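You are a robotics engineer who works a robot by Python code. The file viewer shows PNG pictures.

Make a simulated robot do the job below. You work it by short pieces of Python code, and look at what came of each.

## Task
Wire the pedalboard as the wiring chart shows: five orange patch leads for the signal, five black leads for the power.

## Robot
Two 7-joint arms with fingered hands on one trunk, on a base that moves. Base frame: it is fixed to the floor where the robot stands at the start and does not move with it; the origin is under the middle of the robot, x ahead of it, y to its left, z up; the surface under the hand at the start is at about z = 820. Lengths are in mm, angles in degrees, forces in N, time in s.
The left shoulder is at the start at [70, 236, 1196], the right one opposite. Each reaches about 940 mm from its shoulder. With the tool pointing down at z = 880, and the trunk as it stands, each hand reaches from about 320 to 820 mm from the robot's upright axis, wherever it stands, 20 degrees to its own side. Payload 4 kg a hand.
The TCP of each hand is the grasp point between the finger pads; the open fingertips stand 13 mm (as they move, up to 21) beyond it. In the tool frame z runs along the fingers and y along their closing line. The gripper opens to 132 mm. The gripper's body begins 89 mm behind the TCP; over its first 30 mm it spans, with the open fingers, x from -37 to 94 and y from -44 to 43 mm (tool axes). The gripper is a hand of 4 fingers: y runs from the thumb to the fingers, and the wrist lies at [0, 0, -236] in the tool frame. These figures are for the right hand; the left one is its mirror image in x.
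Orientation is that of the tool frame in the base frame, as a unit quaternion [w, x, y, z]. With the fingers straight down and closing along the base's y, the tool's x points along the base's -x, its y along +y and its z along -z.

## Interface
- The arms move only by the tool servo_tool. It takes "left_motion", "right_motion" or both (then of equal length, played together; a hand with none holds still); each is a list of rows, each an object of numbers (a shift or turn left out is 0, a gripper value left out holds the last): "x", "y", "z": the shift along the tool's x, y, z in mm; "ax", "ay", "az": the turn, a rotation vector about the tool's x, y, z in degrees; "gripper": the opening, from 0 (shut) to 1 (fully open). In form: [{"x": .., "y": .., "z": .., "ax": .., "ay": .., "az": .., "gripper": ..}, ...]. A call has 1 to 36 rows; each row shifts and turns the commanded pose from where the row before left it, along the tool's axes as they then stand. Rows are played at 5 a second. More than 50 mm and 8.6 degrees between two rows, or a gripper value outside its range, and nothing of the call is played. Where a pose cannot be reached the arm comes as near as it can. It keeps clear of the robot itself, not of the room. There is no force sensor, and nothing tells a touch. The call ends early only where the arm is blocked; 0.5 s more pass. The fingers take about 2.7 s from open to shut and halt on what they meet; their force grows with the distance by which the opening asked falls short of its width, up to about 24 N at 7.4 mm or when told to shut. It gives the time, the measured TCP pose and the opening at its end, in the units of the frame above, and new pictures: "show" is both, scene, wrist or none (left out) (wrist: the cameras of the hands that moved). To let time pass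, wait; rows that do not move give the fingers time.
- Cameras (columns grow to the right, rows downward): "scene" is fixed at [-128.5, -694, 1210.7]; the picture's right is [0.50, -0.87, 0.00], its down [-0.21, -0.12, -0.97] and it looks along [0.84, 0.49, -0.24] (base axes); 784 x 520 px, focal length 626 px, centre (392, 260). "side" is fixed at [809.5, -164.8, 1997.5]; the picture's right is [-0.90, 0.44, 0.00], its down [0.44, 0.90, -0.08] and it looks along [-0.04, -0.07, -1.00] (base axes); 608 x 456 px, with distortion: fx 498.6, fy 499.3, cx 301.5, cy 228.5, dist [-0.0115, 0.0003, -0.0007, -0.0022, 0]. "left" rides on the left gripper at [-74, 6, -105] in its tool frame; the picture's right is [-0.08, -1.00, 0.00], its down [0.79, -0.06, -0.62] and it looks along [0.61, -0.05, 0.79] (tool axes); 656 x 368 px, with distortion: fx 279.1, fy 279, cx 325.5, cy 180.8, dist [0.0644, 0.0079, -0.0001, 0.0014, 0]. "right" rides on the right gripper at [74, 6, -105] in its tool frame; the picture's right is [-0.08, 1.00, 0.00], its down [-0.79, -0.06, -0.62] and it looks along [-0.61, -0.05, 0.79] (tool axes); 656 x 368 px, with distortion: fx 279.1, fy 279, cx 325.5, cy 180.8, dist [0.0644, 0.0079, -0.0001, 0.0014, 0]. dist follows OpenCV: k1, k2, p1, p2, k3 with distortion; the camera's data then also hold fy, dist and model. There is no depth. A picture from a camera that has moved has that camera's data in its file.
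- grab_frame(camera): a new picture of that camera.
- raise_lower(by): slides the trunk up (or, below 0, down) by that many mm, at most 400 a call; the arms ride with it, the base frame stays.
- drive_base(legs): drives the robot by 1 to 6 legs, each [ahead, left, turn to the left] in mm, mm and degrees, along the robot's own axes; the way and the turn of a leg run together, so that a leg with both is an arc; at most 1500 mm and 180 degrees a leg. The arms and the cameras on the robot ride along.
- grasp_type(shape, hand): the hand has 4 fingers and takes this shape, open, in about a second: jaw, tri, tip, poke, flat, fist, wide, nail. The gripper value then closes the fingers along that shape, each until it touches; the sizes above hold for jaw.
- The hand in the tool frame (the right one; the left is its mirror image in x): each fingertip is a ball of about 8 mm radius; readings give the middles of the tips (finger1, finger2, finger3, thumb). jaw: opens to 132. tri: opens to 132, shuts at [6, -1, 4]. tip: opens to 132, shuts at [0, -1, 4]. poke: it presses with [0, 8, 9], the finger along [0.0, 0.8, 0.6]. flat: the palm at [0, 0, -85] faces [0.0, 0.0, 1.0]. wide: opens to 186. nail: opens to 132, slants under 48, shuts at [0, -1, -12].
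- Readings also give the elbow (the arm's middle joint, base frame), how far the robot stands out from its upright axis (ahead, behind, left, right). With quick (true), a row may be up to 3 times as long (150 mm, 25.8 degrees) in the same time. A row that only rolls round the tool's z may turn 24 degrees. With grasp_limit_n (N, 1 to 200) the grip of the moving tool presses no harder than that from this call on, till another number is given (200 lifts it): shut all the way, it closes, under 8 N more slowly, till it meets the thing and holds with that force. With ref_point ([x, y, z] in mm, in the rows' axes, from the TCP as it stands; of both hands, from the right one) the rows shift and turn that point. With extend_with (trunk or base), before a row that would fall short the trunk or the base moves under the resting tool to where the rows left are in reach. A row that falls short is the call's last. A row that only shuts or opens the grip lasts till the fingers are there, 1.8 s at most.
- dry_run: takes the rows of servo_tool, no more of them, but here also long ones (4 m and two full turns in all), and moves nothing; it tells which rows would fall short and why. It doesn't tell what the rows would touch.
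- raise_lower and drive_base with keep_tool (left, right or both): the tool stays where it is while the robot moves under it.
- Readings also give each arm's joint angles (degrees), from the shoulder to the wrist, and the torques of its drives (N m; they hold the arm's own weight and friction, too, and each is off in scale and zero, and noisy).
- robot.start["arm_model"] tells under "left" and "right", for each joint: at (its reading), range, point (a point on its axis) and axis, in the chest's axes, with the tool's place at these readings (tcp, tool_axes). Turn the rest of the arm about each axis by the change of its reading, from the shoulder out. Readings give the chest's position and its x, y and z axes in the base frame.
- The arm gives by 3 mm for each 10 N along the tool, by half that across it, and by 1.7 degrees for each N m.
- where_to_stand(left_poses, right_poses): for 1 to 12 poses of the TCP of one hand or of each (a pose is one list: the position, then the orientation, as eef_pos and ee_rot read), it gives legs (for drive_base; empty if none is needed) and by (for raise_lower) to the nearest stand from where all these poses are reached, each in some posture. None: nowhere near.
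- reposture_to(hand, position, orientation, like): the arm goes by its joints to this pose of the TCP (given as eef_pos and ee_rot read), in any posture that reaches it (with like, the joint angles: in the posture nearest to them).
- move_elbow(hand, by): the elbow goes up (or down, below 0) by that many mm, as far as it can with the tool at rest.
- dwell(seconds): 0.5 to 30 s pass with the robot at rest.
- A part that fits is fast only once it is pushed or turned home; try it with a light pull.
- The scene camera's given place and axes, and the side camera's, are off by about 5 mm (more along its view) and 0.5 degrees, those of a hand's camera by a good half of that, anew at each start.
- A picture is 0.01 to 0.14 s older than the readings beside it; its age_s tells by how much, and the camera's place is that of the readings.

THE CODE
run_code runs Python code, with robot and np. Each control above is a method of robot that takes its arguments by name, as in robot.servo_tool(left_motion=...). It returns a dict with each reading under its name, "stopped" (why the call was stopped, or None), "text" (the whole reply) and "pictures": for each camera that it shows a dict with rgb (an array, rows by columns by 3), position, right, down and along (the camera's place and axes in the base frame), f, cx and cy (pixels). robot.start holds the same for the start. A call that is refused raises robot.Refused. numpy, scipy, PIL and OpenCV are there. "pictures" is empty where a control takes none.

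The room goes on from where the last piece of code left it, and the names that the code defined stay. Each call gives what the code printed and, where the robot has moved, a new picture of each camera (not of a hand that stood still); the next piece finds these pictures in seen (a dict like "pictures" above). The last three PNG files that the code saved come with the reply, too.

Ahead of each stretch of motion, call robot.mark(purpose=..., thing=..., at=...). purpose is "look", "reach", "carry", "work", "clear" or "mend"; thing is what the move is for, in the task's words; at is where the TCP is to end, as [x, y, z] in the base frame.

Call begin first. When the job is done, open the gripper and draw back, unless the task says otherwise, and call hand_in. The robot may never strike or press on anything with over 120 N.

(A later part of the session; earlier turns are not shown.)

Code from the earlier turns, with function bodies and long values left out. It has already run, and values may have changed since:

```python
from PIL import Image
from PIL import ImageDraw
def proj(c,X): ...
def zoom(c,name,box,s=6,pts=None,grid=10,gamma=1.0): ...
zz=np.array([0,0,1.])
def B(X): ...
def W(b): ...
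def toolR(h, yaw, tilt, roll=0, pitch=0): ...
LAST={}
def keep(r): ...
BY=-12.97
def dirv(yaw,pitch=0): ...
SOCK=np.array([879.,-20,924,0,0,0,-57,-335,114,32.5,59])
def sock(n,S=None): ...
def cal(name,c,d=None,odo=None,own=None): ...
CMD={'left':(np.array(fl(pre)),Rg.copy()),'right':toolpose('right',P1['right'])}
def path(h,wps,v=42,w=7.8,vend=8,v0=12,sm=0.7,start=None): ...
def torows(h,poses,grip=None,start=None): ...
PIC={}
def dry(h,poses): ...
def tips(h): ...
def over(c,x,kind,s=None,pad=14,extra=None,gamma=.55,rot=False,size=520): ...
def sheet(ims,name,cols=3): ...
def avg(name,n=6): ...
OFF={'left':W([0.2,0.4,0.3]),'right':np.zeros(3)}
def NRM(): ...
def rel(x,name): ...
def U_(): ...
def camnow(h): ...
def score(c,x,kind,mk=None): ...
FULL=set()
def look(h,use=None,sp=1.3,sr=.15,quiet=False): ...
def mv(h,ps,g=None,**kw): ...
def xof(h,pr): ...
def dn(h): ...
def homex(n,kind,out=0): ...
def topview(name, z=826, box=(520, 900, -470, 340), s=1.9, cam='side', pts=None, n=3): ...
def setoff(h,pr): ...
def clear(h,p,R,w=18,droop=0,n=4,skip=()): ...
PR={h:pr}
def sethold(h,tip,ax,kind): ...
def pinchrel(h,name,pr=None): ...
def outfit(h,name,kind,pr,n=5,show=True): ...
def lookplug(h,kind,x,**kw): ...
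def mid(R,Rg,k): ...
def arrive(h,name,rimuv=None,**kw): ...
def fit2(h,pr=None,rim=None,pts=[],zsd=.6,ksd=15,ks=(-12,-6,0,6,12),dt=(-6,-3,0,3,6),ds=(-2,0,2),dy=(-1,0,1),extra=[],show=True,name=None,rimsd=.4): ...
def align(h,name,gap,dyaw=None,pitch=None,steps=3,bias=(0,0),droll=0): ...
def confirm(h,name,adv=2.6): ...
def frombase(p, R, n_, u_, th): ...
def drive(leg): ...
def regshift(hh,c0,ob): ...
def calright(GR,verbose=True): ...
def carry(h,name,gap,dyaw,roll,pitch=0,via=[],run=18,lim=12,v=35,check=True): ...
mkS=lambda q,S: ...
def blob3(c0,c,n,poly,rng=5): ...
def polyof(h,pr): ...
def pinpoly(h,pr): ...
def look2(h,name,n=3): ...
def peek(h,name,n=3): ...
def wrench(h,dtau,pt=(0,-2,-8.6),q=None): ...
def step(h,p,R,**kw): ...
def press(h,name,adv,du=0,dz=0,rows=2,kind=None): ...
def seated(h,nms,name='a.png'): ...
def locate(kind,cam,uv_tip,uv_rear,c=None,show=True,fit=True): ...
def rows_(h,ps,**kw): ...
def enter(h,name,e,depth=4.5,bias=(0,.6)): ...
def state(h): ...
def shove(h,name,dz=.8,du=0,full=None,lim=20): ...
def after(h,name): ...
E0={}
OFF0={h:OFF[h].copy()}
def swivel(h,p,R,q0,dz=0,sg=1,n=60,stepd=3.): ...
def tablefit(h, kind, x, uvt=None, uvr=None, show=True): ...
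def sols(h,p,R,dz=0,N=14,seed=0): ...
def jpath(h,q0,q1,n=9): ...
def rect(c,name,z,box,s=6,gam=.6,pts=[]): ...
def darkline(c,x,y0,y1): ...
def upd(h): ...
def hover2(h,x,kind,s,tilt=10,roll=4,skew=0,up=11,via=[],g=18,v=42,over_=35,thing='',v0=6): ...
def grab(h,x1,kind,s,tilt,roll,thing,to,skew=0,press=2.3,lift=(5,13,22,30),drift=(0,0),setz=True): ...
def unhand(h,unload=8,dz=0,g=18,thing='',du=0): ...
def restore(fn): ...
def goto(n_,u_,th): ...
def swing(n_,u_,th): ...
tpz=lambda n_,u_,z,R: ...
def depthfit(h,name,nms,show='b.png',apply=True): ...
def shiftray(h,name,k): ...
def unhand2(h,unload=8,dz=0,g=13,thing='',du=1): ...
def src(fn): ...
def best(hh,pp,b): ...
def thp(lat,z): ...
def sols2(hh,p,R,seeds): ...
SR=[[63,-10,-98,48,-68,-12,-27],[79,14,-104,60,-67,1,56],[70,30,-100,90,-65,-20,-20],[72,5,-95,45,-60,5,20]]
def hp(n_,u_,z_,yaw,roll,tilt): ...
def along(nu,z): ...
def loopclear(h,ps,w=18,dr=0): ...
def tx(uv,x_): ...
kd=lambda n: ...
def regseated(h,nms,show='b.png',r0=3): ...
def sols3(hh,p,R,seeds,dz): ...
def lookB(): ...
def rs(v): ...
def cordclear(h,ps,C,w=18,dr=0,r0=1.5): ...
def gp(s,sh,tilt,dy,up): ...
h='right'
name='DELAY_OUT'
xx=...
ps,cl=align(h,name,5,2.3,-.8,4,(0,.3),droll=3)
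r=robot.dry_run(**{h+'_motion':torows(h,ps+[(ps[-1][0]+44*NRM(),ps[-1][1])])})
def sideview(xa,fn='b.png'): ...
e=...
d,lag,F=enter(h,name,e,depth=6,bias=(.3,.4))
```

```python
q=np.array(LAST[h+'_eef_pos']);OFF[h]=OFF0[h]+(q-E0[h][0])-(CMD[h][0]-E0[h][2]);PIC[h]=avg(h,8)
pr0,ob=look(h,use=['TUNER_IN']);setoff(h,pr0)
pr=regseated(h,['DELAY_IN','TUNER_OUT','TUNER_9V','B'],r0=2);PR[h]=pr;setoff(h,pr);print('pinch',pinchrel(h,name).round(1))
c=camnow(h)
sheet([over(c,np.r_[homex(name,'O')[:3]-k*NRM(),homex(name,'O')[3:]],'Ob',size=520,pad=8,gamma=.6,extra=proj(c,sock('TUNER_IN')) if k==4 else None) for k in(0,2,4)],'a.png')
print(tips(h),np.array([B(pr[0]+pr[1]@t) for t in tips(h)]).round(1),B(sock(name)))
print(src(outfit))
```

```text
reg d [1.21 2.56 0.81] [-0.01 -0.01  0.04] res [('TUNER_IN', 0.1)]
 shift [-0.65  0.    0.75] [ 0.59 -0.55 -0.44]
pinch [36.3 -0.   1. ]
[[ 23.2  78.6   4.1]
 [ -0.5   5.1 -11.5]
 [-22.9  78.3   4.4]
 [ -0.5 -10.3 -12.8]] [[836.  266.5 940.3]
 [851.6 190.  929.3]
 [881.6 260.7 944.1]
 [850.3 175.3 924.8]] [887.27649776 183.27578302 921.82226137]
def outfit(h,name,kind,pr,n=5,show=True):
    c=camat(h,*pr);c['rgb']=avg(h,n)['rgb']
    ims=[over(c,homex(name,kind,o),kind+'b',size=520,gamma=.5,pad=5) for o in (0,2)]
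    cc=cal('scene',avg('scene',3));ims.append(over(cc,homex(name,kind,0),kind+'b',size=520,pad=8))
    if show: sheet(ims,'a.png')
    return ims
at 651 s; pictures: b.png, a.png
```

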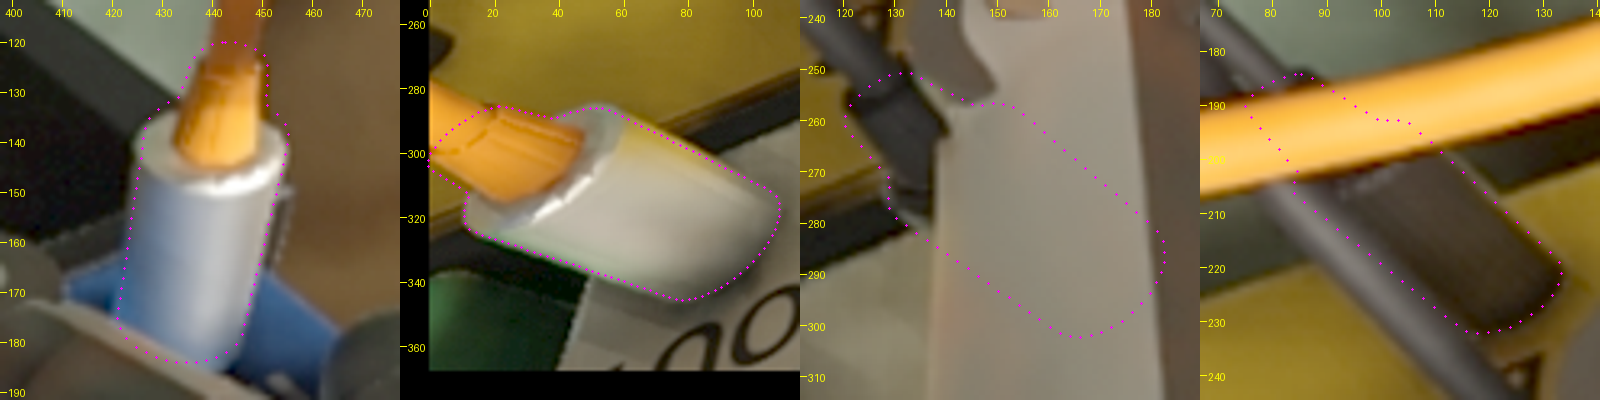

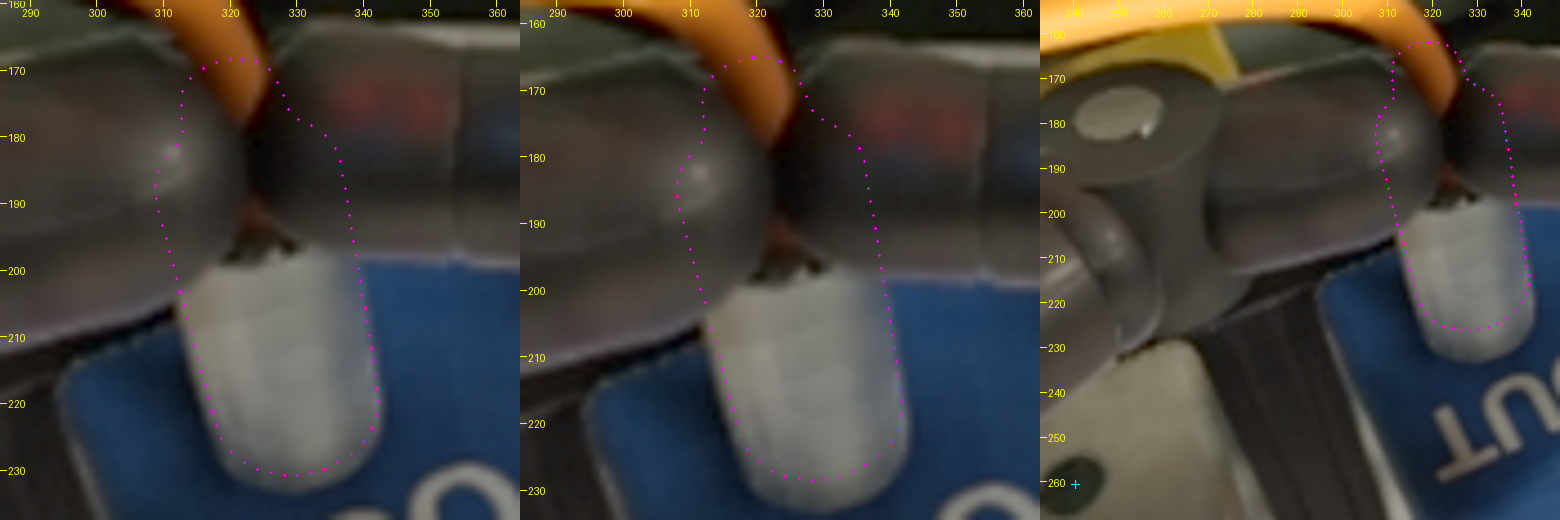

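```python
FULL.add(name)
p,R=CMD[h];p1=p-10*NRM()-1.5*zz;d=dn(h);print(B(d).round(2))
qR=np.array(LAST['right_joint angles'])
Rk=toolR(h,BY+10,6,10);pk=W(np.array([620,-280,1030.]));print(sols2(h,pk,Rk,[qR]+SR))
wp=[(p1+14*zz-.5*NRM(),R),(p1+36*zz-4*NRM()-4*U_(),R),(W(np.array([815,140,1005.])),mid(R,Rk,.12)),(W(np.array([720,-60,1035.])),mid(R,Rk,.55)),(pk,Rk)]
ps=path(h,wp,start=(p1,R),v0=7,v=45);print([B(a[0]).round().tolist() for a in ps[:5]])
print([clear(h,a[0]+OFF[h]+9*NRM(),a[1],20,0,1) for a in [(p1,R)]+ps[:4]])
r=dry(h,[(p1,R)]+ps)
if 'every row' in r['text']:
    v=unhand(h,10,-1.5,20,'orange patch lead in DELAY OUT')
    robot.mark(purpose='clear',thing='orange patch lead in DELAY OUT',at=pk.tolist())
    mv(h,ps,[20,20,20,20,20,100],grasp_limit_n=12)
    cd=cal('side',avg('side',8))
    rect(cd,'a.png',922,(780,920,-380,280),s=2.4)
    topview('b.png',box=(520,900,-400,360),s=2)
```

```text
[ 0.    0.37 -0.93]
[([50, 94, -67, 141, -66, -8, 44], 3)]
[[853.0, 186.0, 930.0], [846.0, 178.0, 956.0], [828.0, 156.0, 985.0], [808.0, 125.0, 1007.0], [790.0, 87.0, 1013.0]]
[[(('DELAY_OUT', 'thumb'), 3.5)], [(('DELAY_OUT', 'thumb'), 8.1)], [(('DELAY_OUT', 'thumb'), 33.5)], [(('TUNER_9V', 'thumb'), 60.3)], [(('TUNER_OUT', 'thumb'), 85.2)]]
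dry 17 every row is in reach
right fingertips at the last pose, as now bent (base frame): [[522.0, -332.0, 1037.0], [539.0, -408.0, 1041.0], [567.0, -335.0, 1041.0], [538.0, -424.0, 1040.0]]
right rows 16 B [ 613.4 -279.6 1030. ] err [-6.64  0.37  0.02] [ 0.2   0.03 -0.04] w 99.3 tips [-0.1, 58.9, 5.6] [0.5, -59.6, 4.4] q [ 73.  94. -89. 142. -67.  -9.  44.] t 655.5
at 655 s; pictures: scene, right, side, a.png, b.png
```

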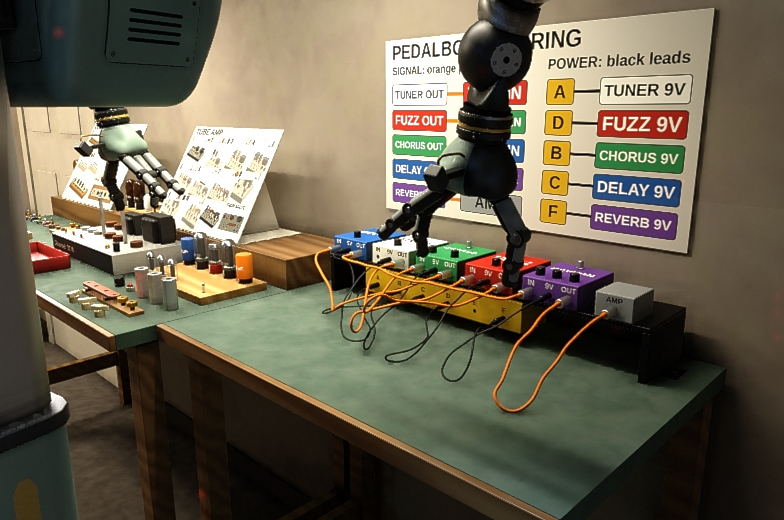

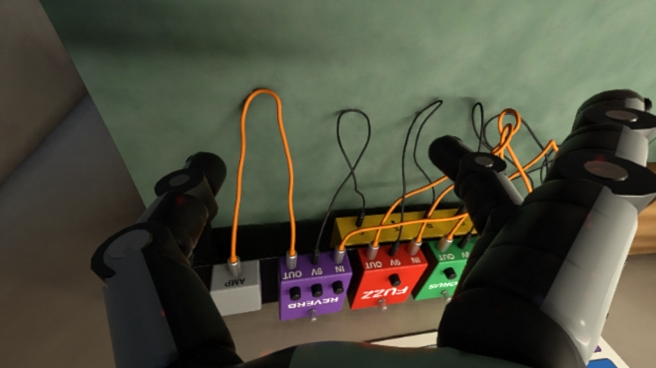

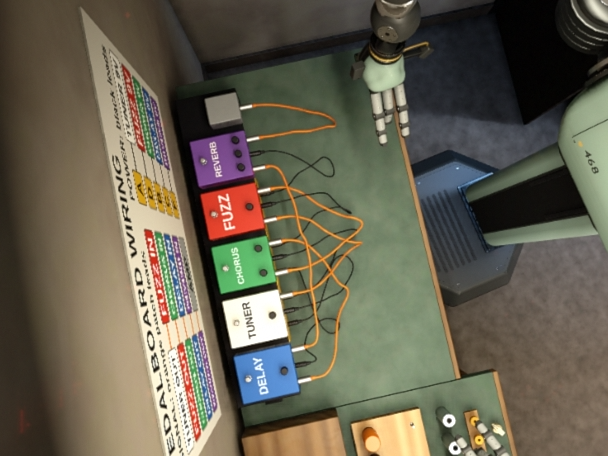

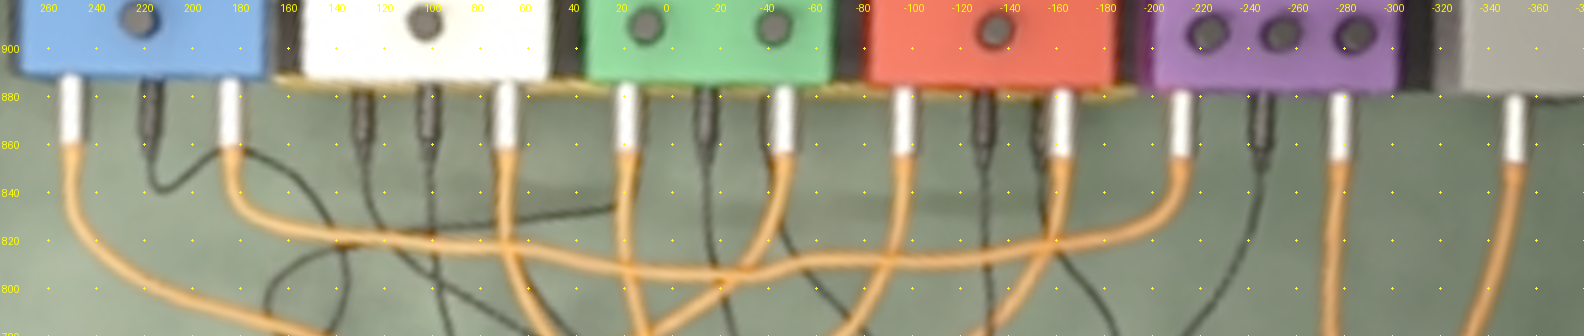

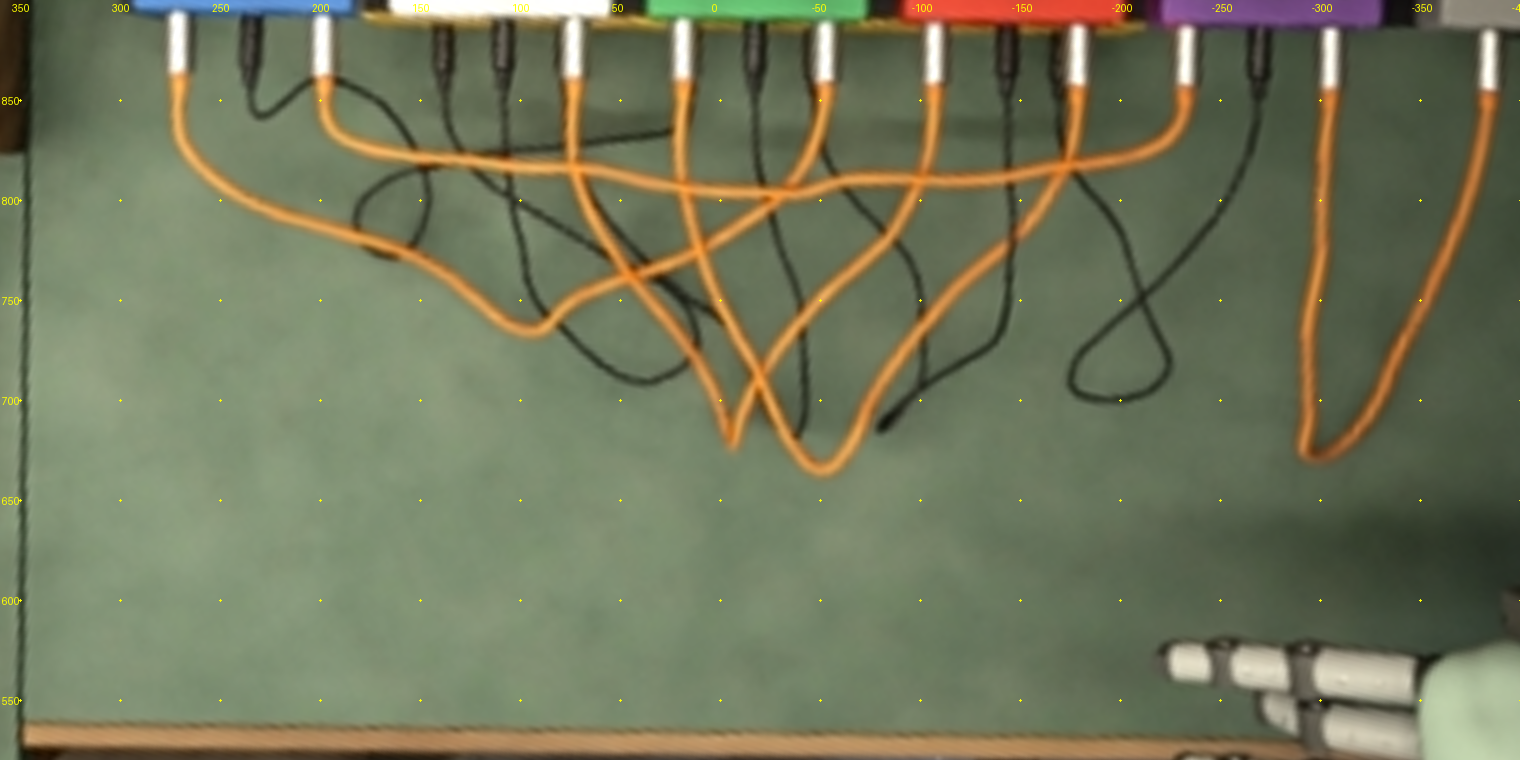

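```python
cd=cal('side',avg('side',16));cs=cal('scene',avg('scene',16))
top=['DELAY_IN','DELAY_9V','DELAY_OUT','TUNER_9V','TUNER_OUT','CHORUS_IN','CHORUS_9V','CHORUS_OUT','FUZZ_IN','FUZZ_9V','FUZZ_OUT','REVERB_IN','REVERB_9V','REVERB_OUT','AMP']
sup=['A','B','C','D','F']
def lab(im,t): ImageDraw.Draw(im).text((5,im.height-14),t,fill=(255,255,255));return im
sheet([lab(over(cd,homex(n,kd(n)),kd(n)+'b',size=300,pad=4,gamma=.7),n) for n in top+sup],'a.png',5)
sheet([lab(over(cs,homex(n,kd(n)),kd(n)+'b',size=300,pad=5,gamma=.6),n) for n in top+sup],'b.png',5)
# best axial offset per plug
for n in top+sup:
    ks=np.arange(-3,8.1,.5);o=[]
    for c in(cd,cs):
        S=[score(c,np.r_[homex(n,kd(n))[:3]-k*NRM(),homex(n,kd(n))[3:]],kd(n)+'b',None) for k in ks];o.append(ks[int(np.argmax(S))])
    print(n,o)
```

```text
DELAY_IN [np.float64(0.5), np.float64(0.0)]
DELAY_9V [np.float64(0.0), np.float64(1.5)]
DELAY_OUT [np.float64(1.5), np.float64(1.0)]
TUNER_9V [np.float64(0.5), np.float64(-0.5)]
TUNER_OUT [np.float64(-2.0), np.float64(-1.0)]
CHORUS_IN [np.float64(1.0), np.float64(-1.5)]
CHORUS_9V [np.float64(-0.5), np.float64(-0.5)]
CHORUS_OUT [np.float64(3.5), np.float64(3.5)]
FUZZ_IN [np.float64(1.5), np.float64(-0.5)]
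FUZZ_9V [np.float64(-0.5), np.float64(-1.0)]
FUZZ_OUT [np.float64(2.0), np.float64(1.0)]
REVERB_IN [np.float64(1.5), np.float64(-0.5)]
REVERB_9V [np.float64(-0.5), np.float64(-0.5)]
REVERB_OUT [np.float64(1.0), np.float64(0.0)]
AMP [np.float64(-2.0), np.float64(-0.5)]
A [np.float64(-0.5), np.float64(-0.5)]
B [np.float64(-3.0), np.float64(4.0)]
C [np.float64(7.5), np.float64(-0.5)]
D [np.float64(7.0), np.float64(0.0)]
F [np.float64(7.0), np.float64(0.5)]
at 655 s; pictures: a.png, b.png
```

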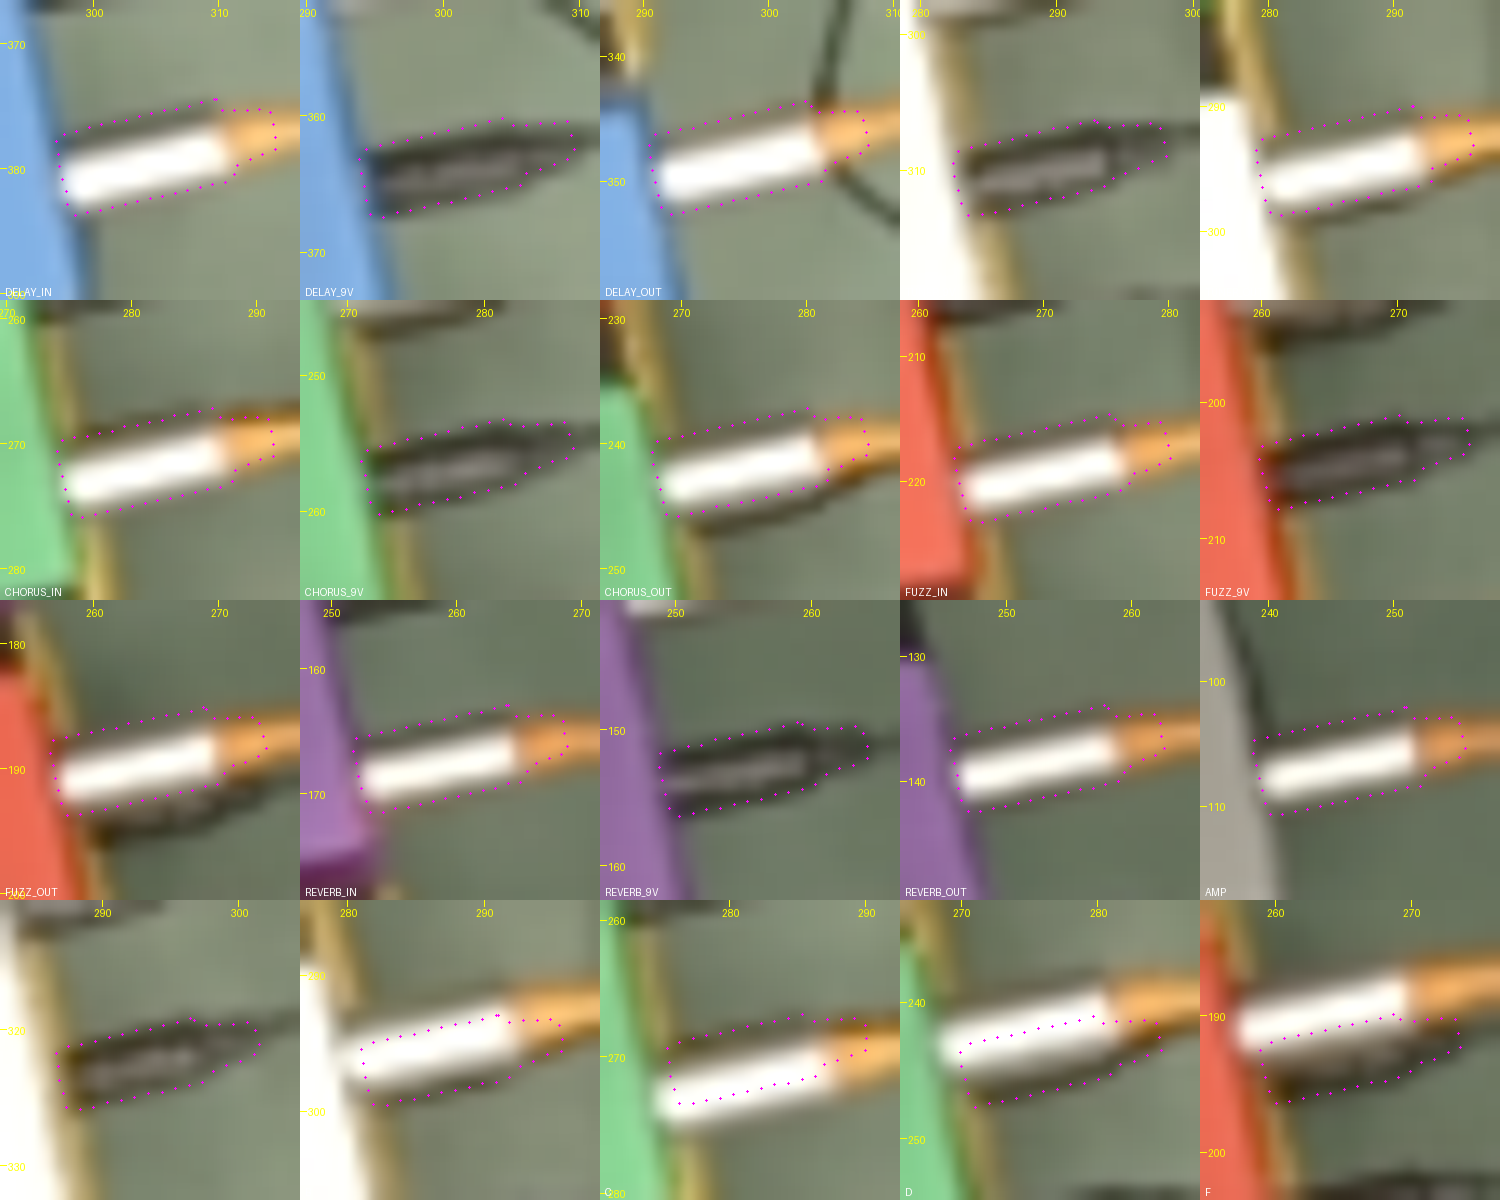

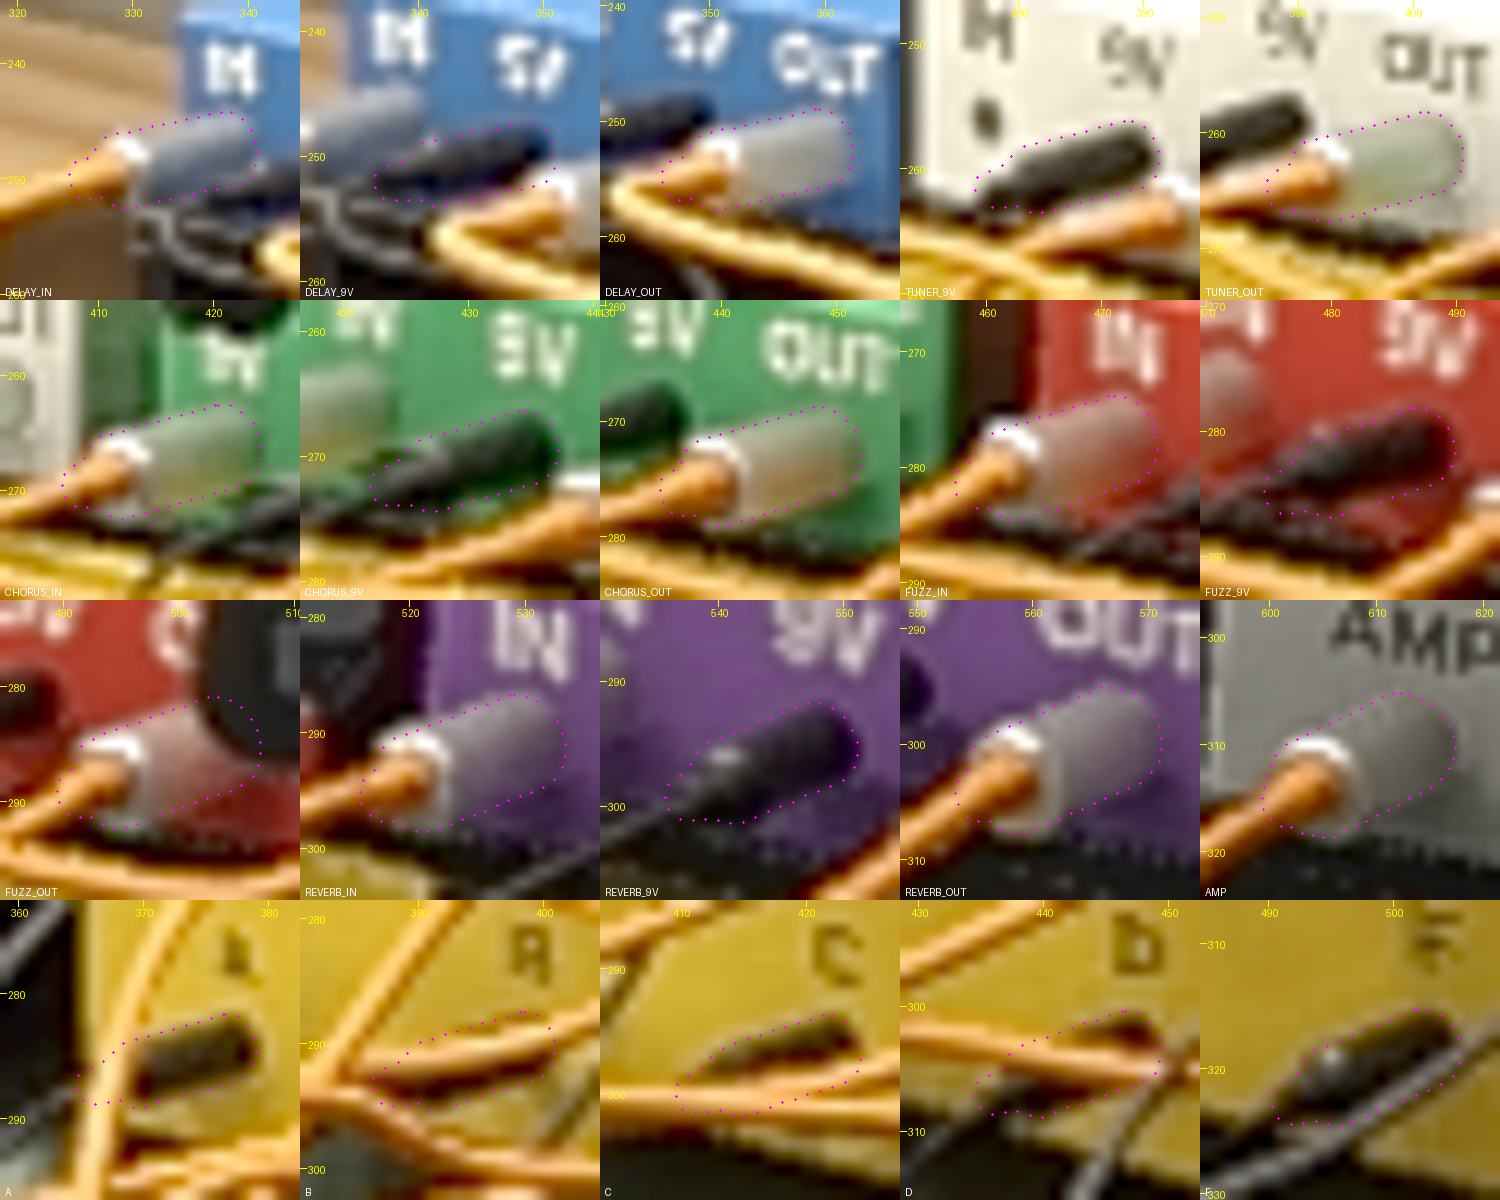

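```python
from scipy.ndimage import map_coordinates
def rears(c):
    o={}
    for n in top:
        if kd(n)!='O': continue
        a=np.arange(18,42,.25);P=np.array([[sock(n)-k*NRM()+w*U_()+5*zz for w in(-.5,1,2.5)] for k in a]);q=proj(c,P.reshape(-1,3))
        b=map_coordinates(c['rgb'][...,2].astype(float),[q[:,1],q[:,0]],order=1).reshape(len(a),3).mean(1)
        th=(b[:12].mean()+b[-24:-8].mean())/2;i=np.argmax(b<th);o[n]=round(float(a[i]),1)
    return o
print(rears(cd))
r=keep(robot.dwell(seconds=5))
cd2=cal('side',avg('side',16));print(rears(cd2))
print(np.abs(cd2['rgb'].astype(float)-cd['rgb'].astype(float))[90:400,230:400].mean(2).max())
rect(cd2,'a.png',880,(660,900,-240,280),s=3,gam=.55)
cs=cal('scene',avg('scene',12));zoom(cs,'b.png',[305,225,545,390],6.3,gamma=.7,grid=20)
Image.fromarray(cs['rgb'].astype(np.uint8)).resize((1568,1040),Image.BICUBIC).save('c.png')
```

```text
{'DELAY_IN': 27.5, 'DELAY_OUT': 28.0, 'TUNER_OUT': 27.2, 'CHORUS_IN': 27.2, 'CHORUS_OUT': 27.5, 'FUZZ_IN': 27.8, 'FUZZ_OUT': 27.8, 'REVERB_IN': 27.0, 'REVERB_OUT': 27.5, 'AMP': 27.5}
{'DELAY_IN': 27.5, 'DELAY_OUT': 28.0, 'TUNER_OUT': 27.2, 'CHORUS_IN': 27.2, 'CHORUS_OUT': 27.5, 'FUZZ_IN': 27.8, 'FUZZ_OUT': 27.8, 'REVERB_IN': 27.0, 'REVERB_OUT': 27.5, 'AMP': 27.5}
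81.66666666666667
at 660 s; pictures: scene, side, a.png, b.png, c.png
```

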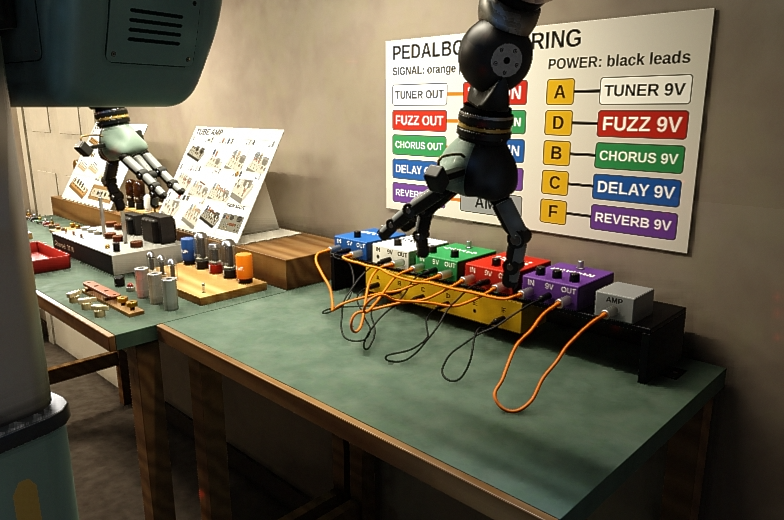

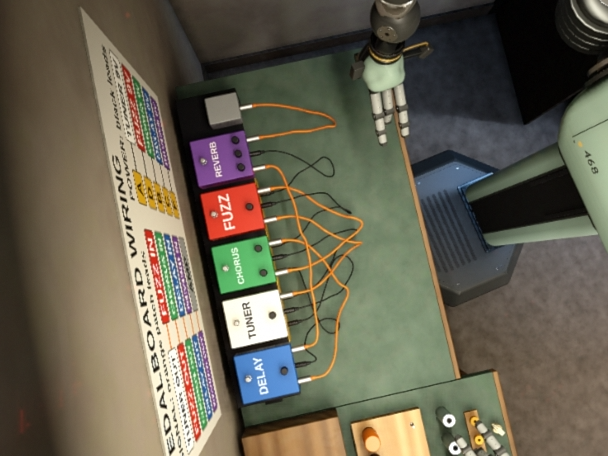

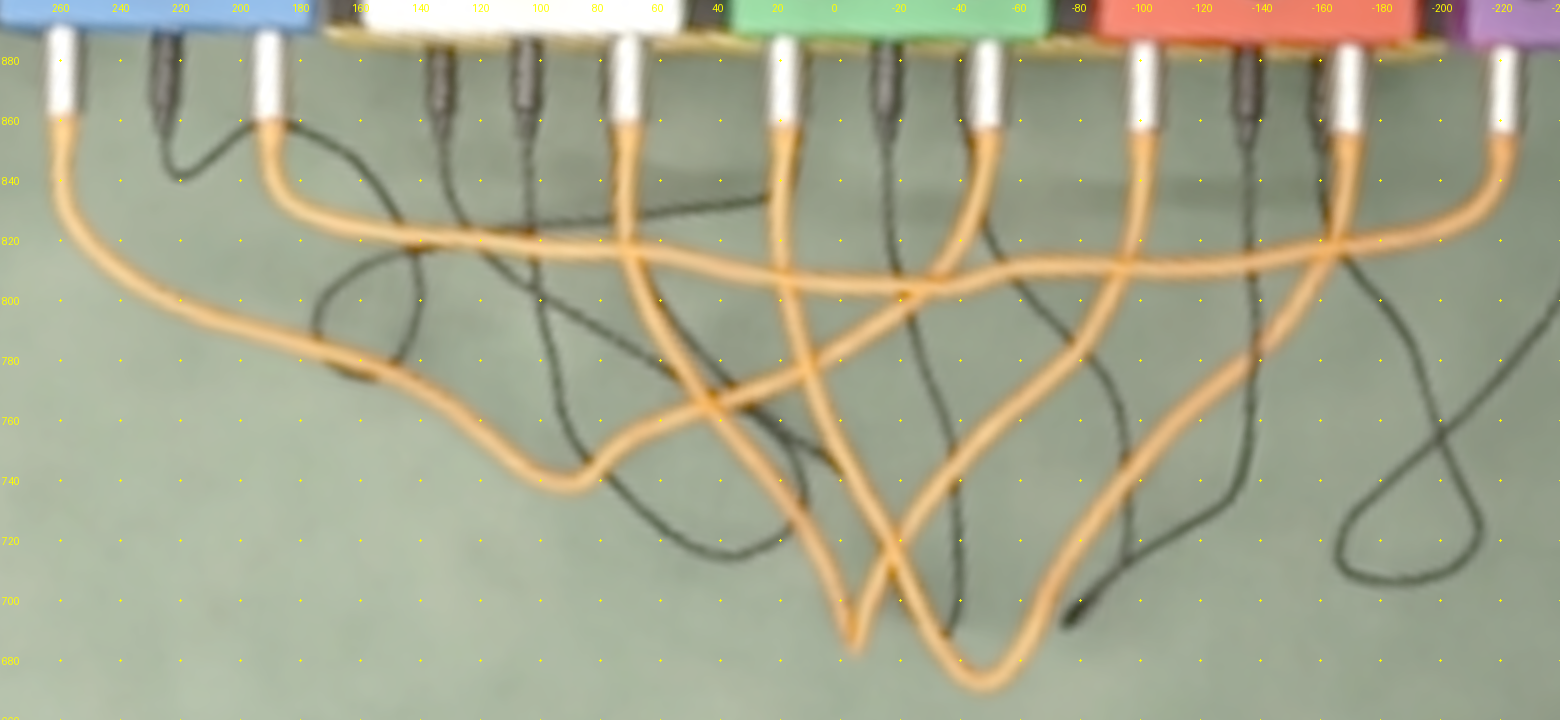

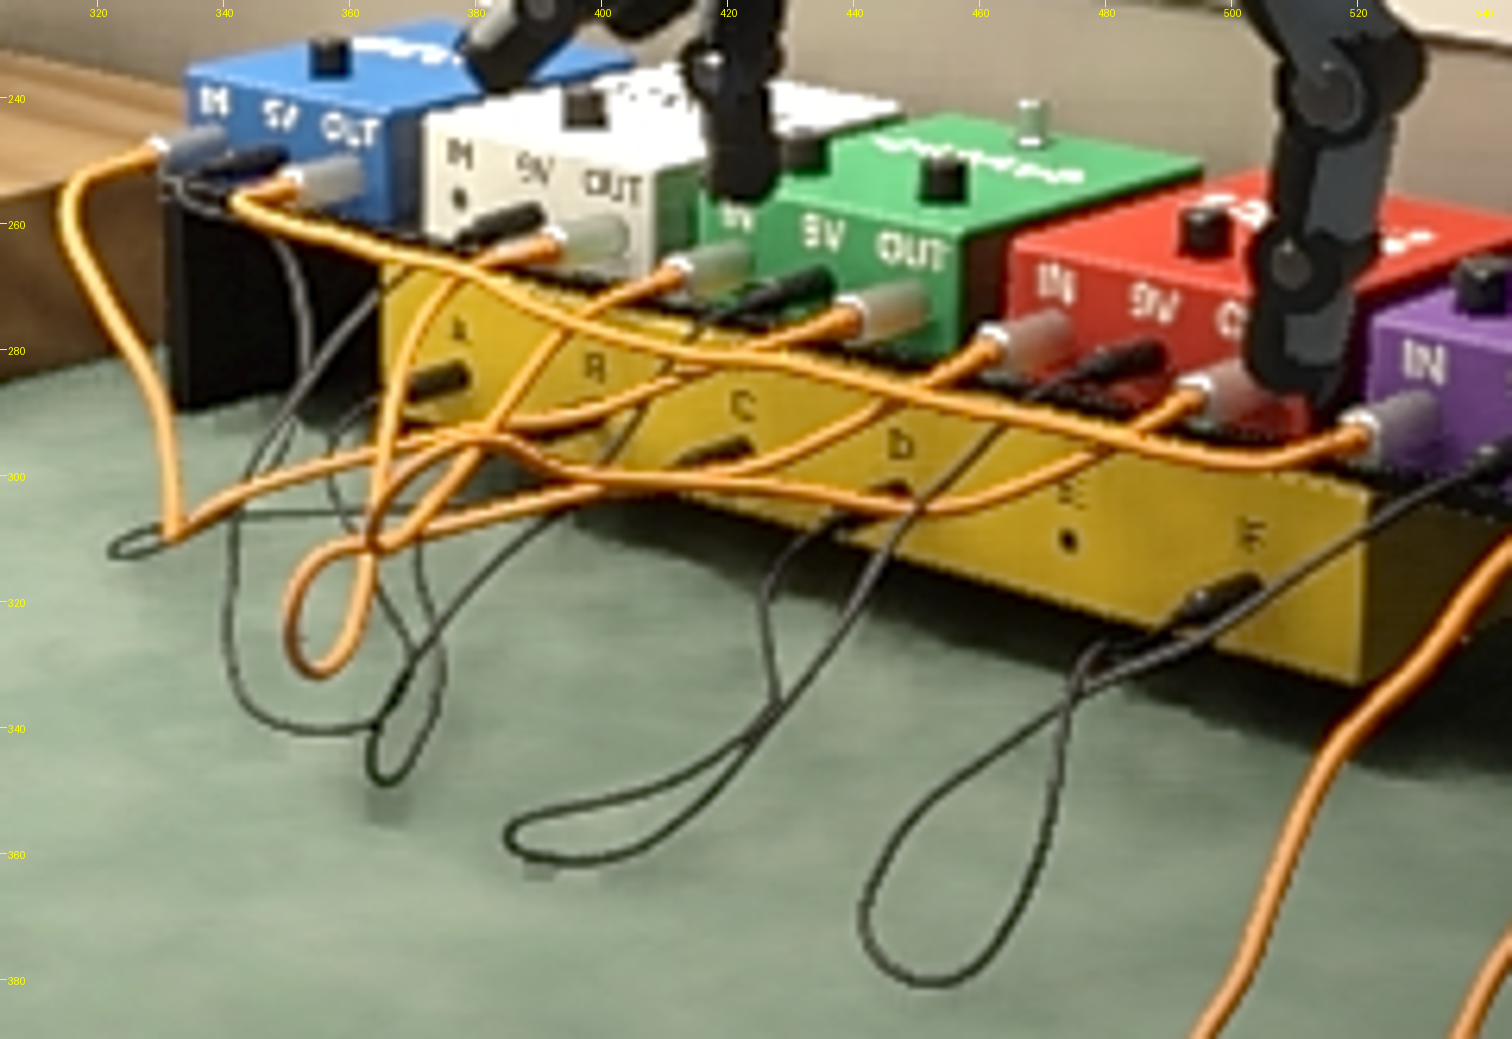

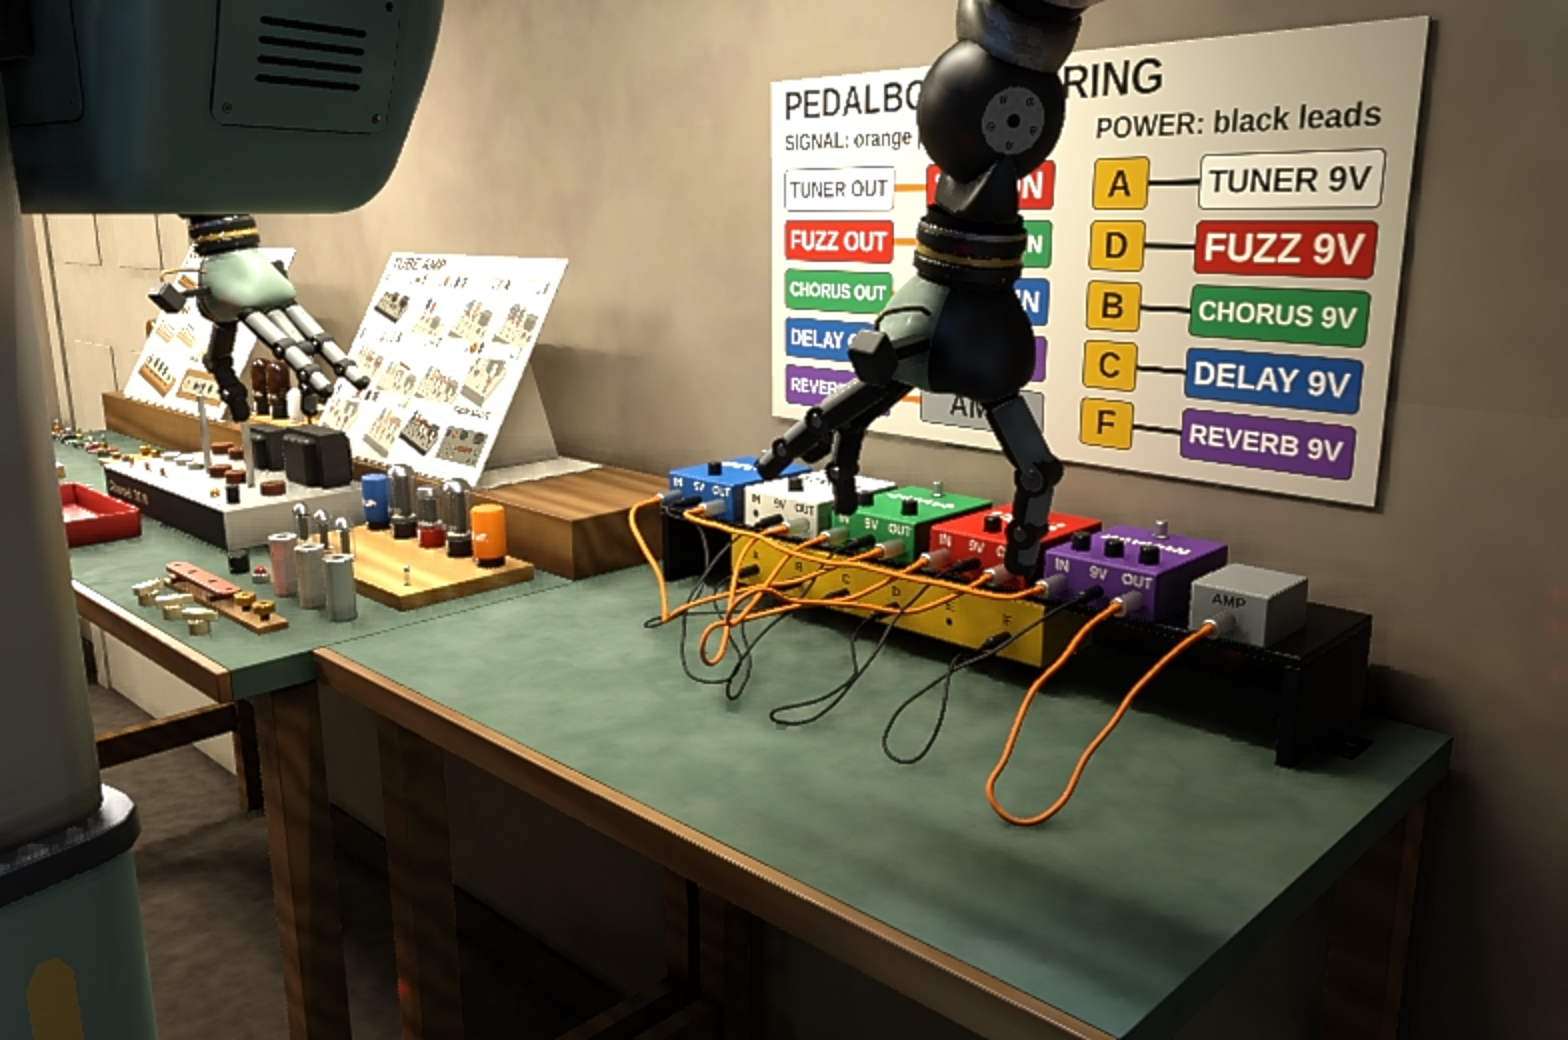

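Request:
hand_in()

```text
Handed in.
```

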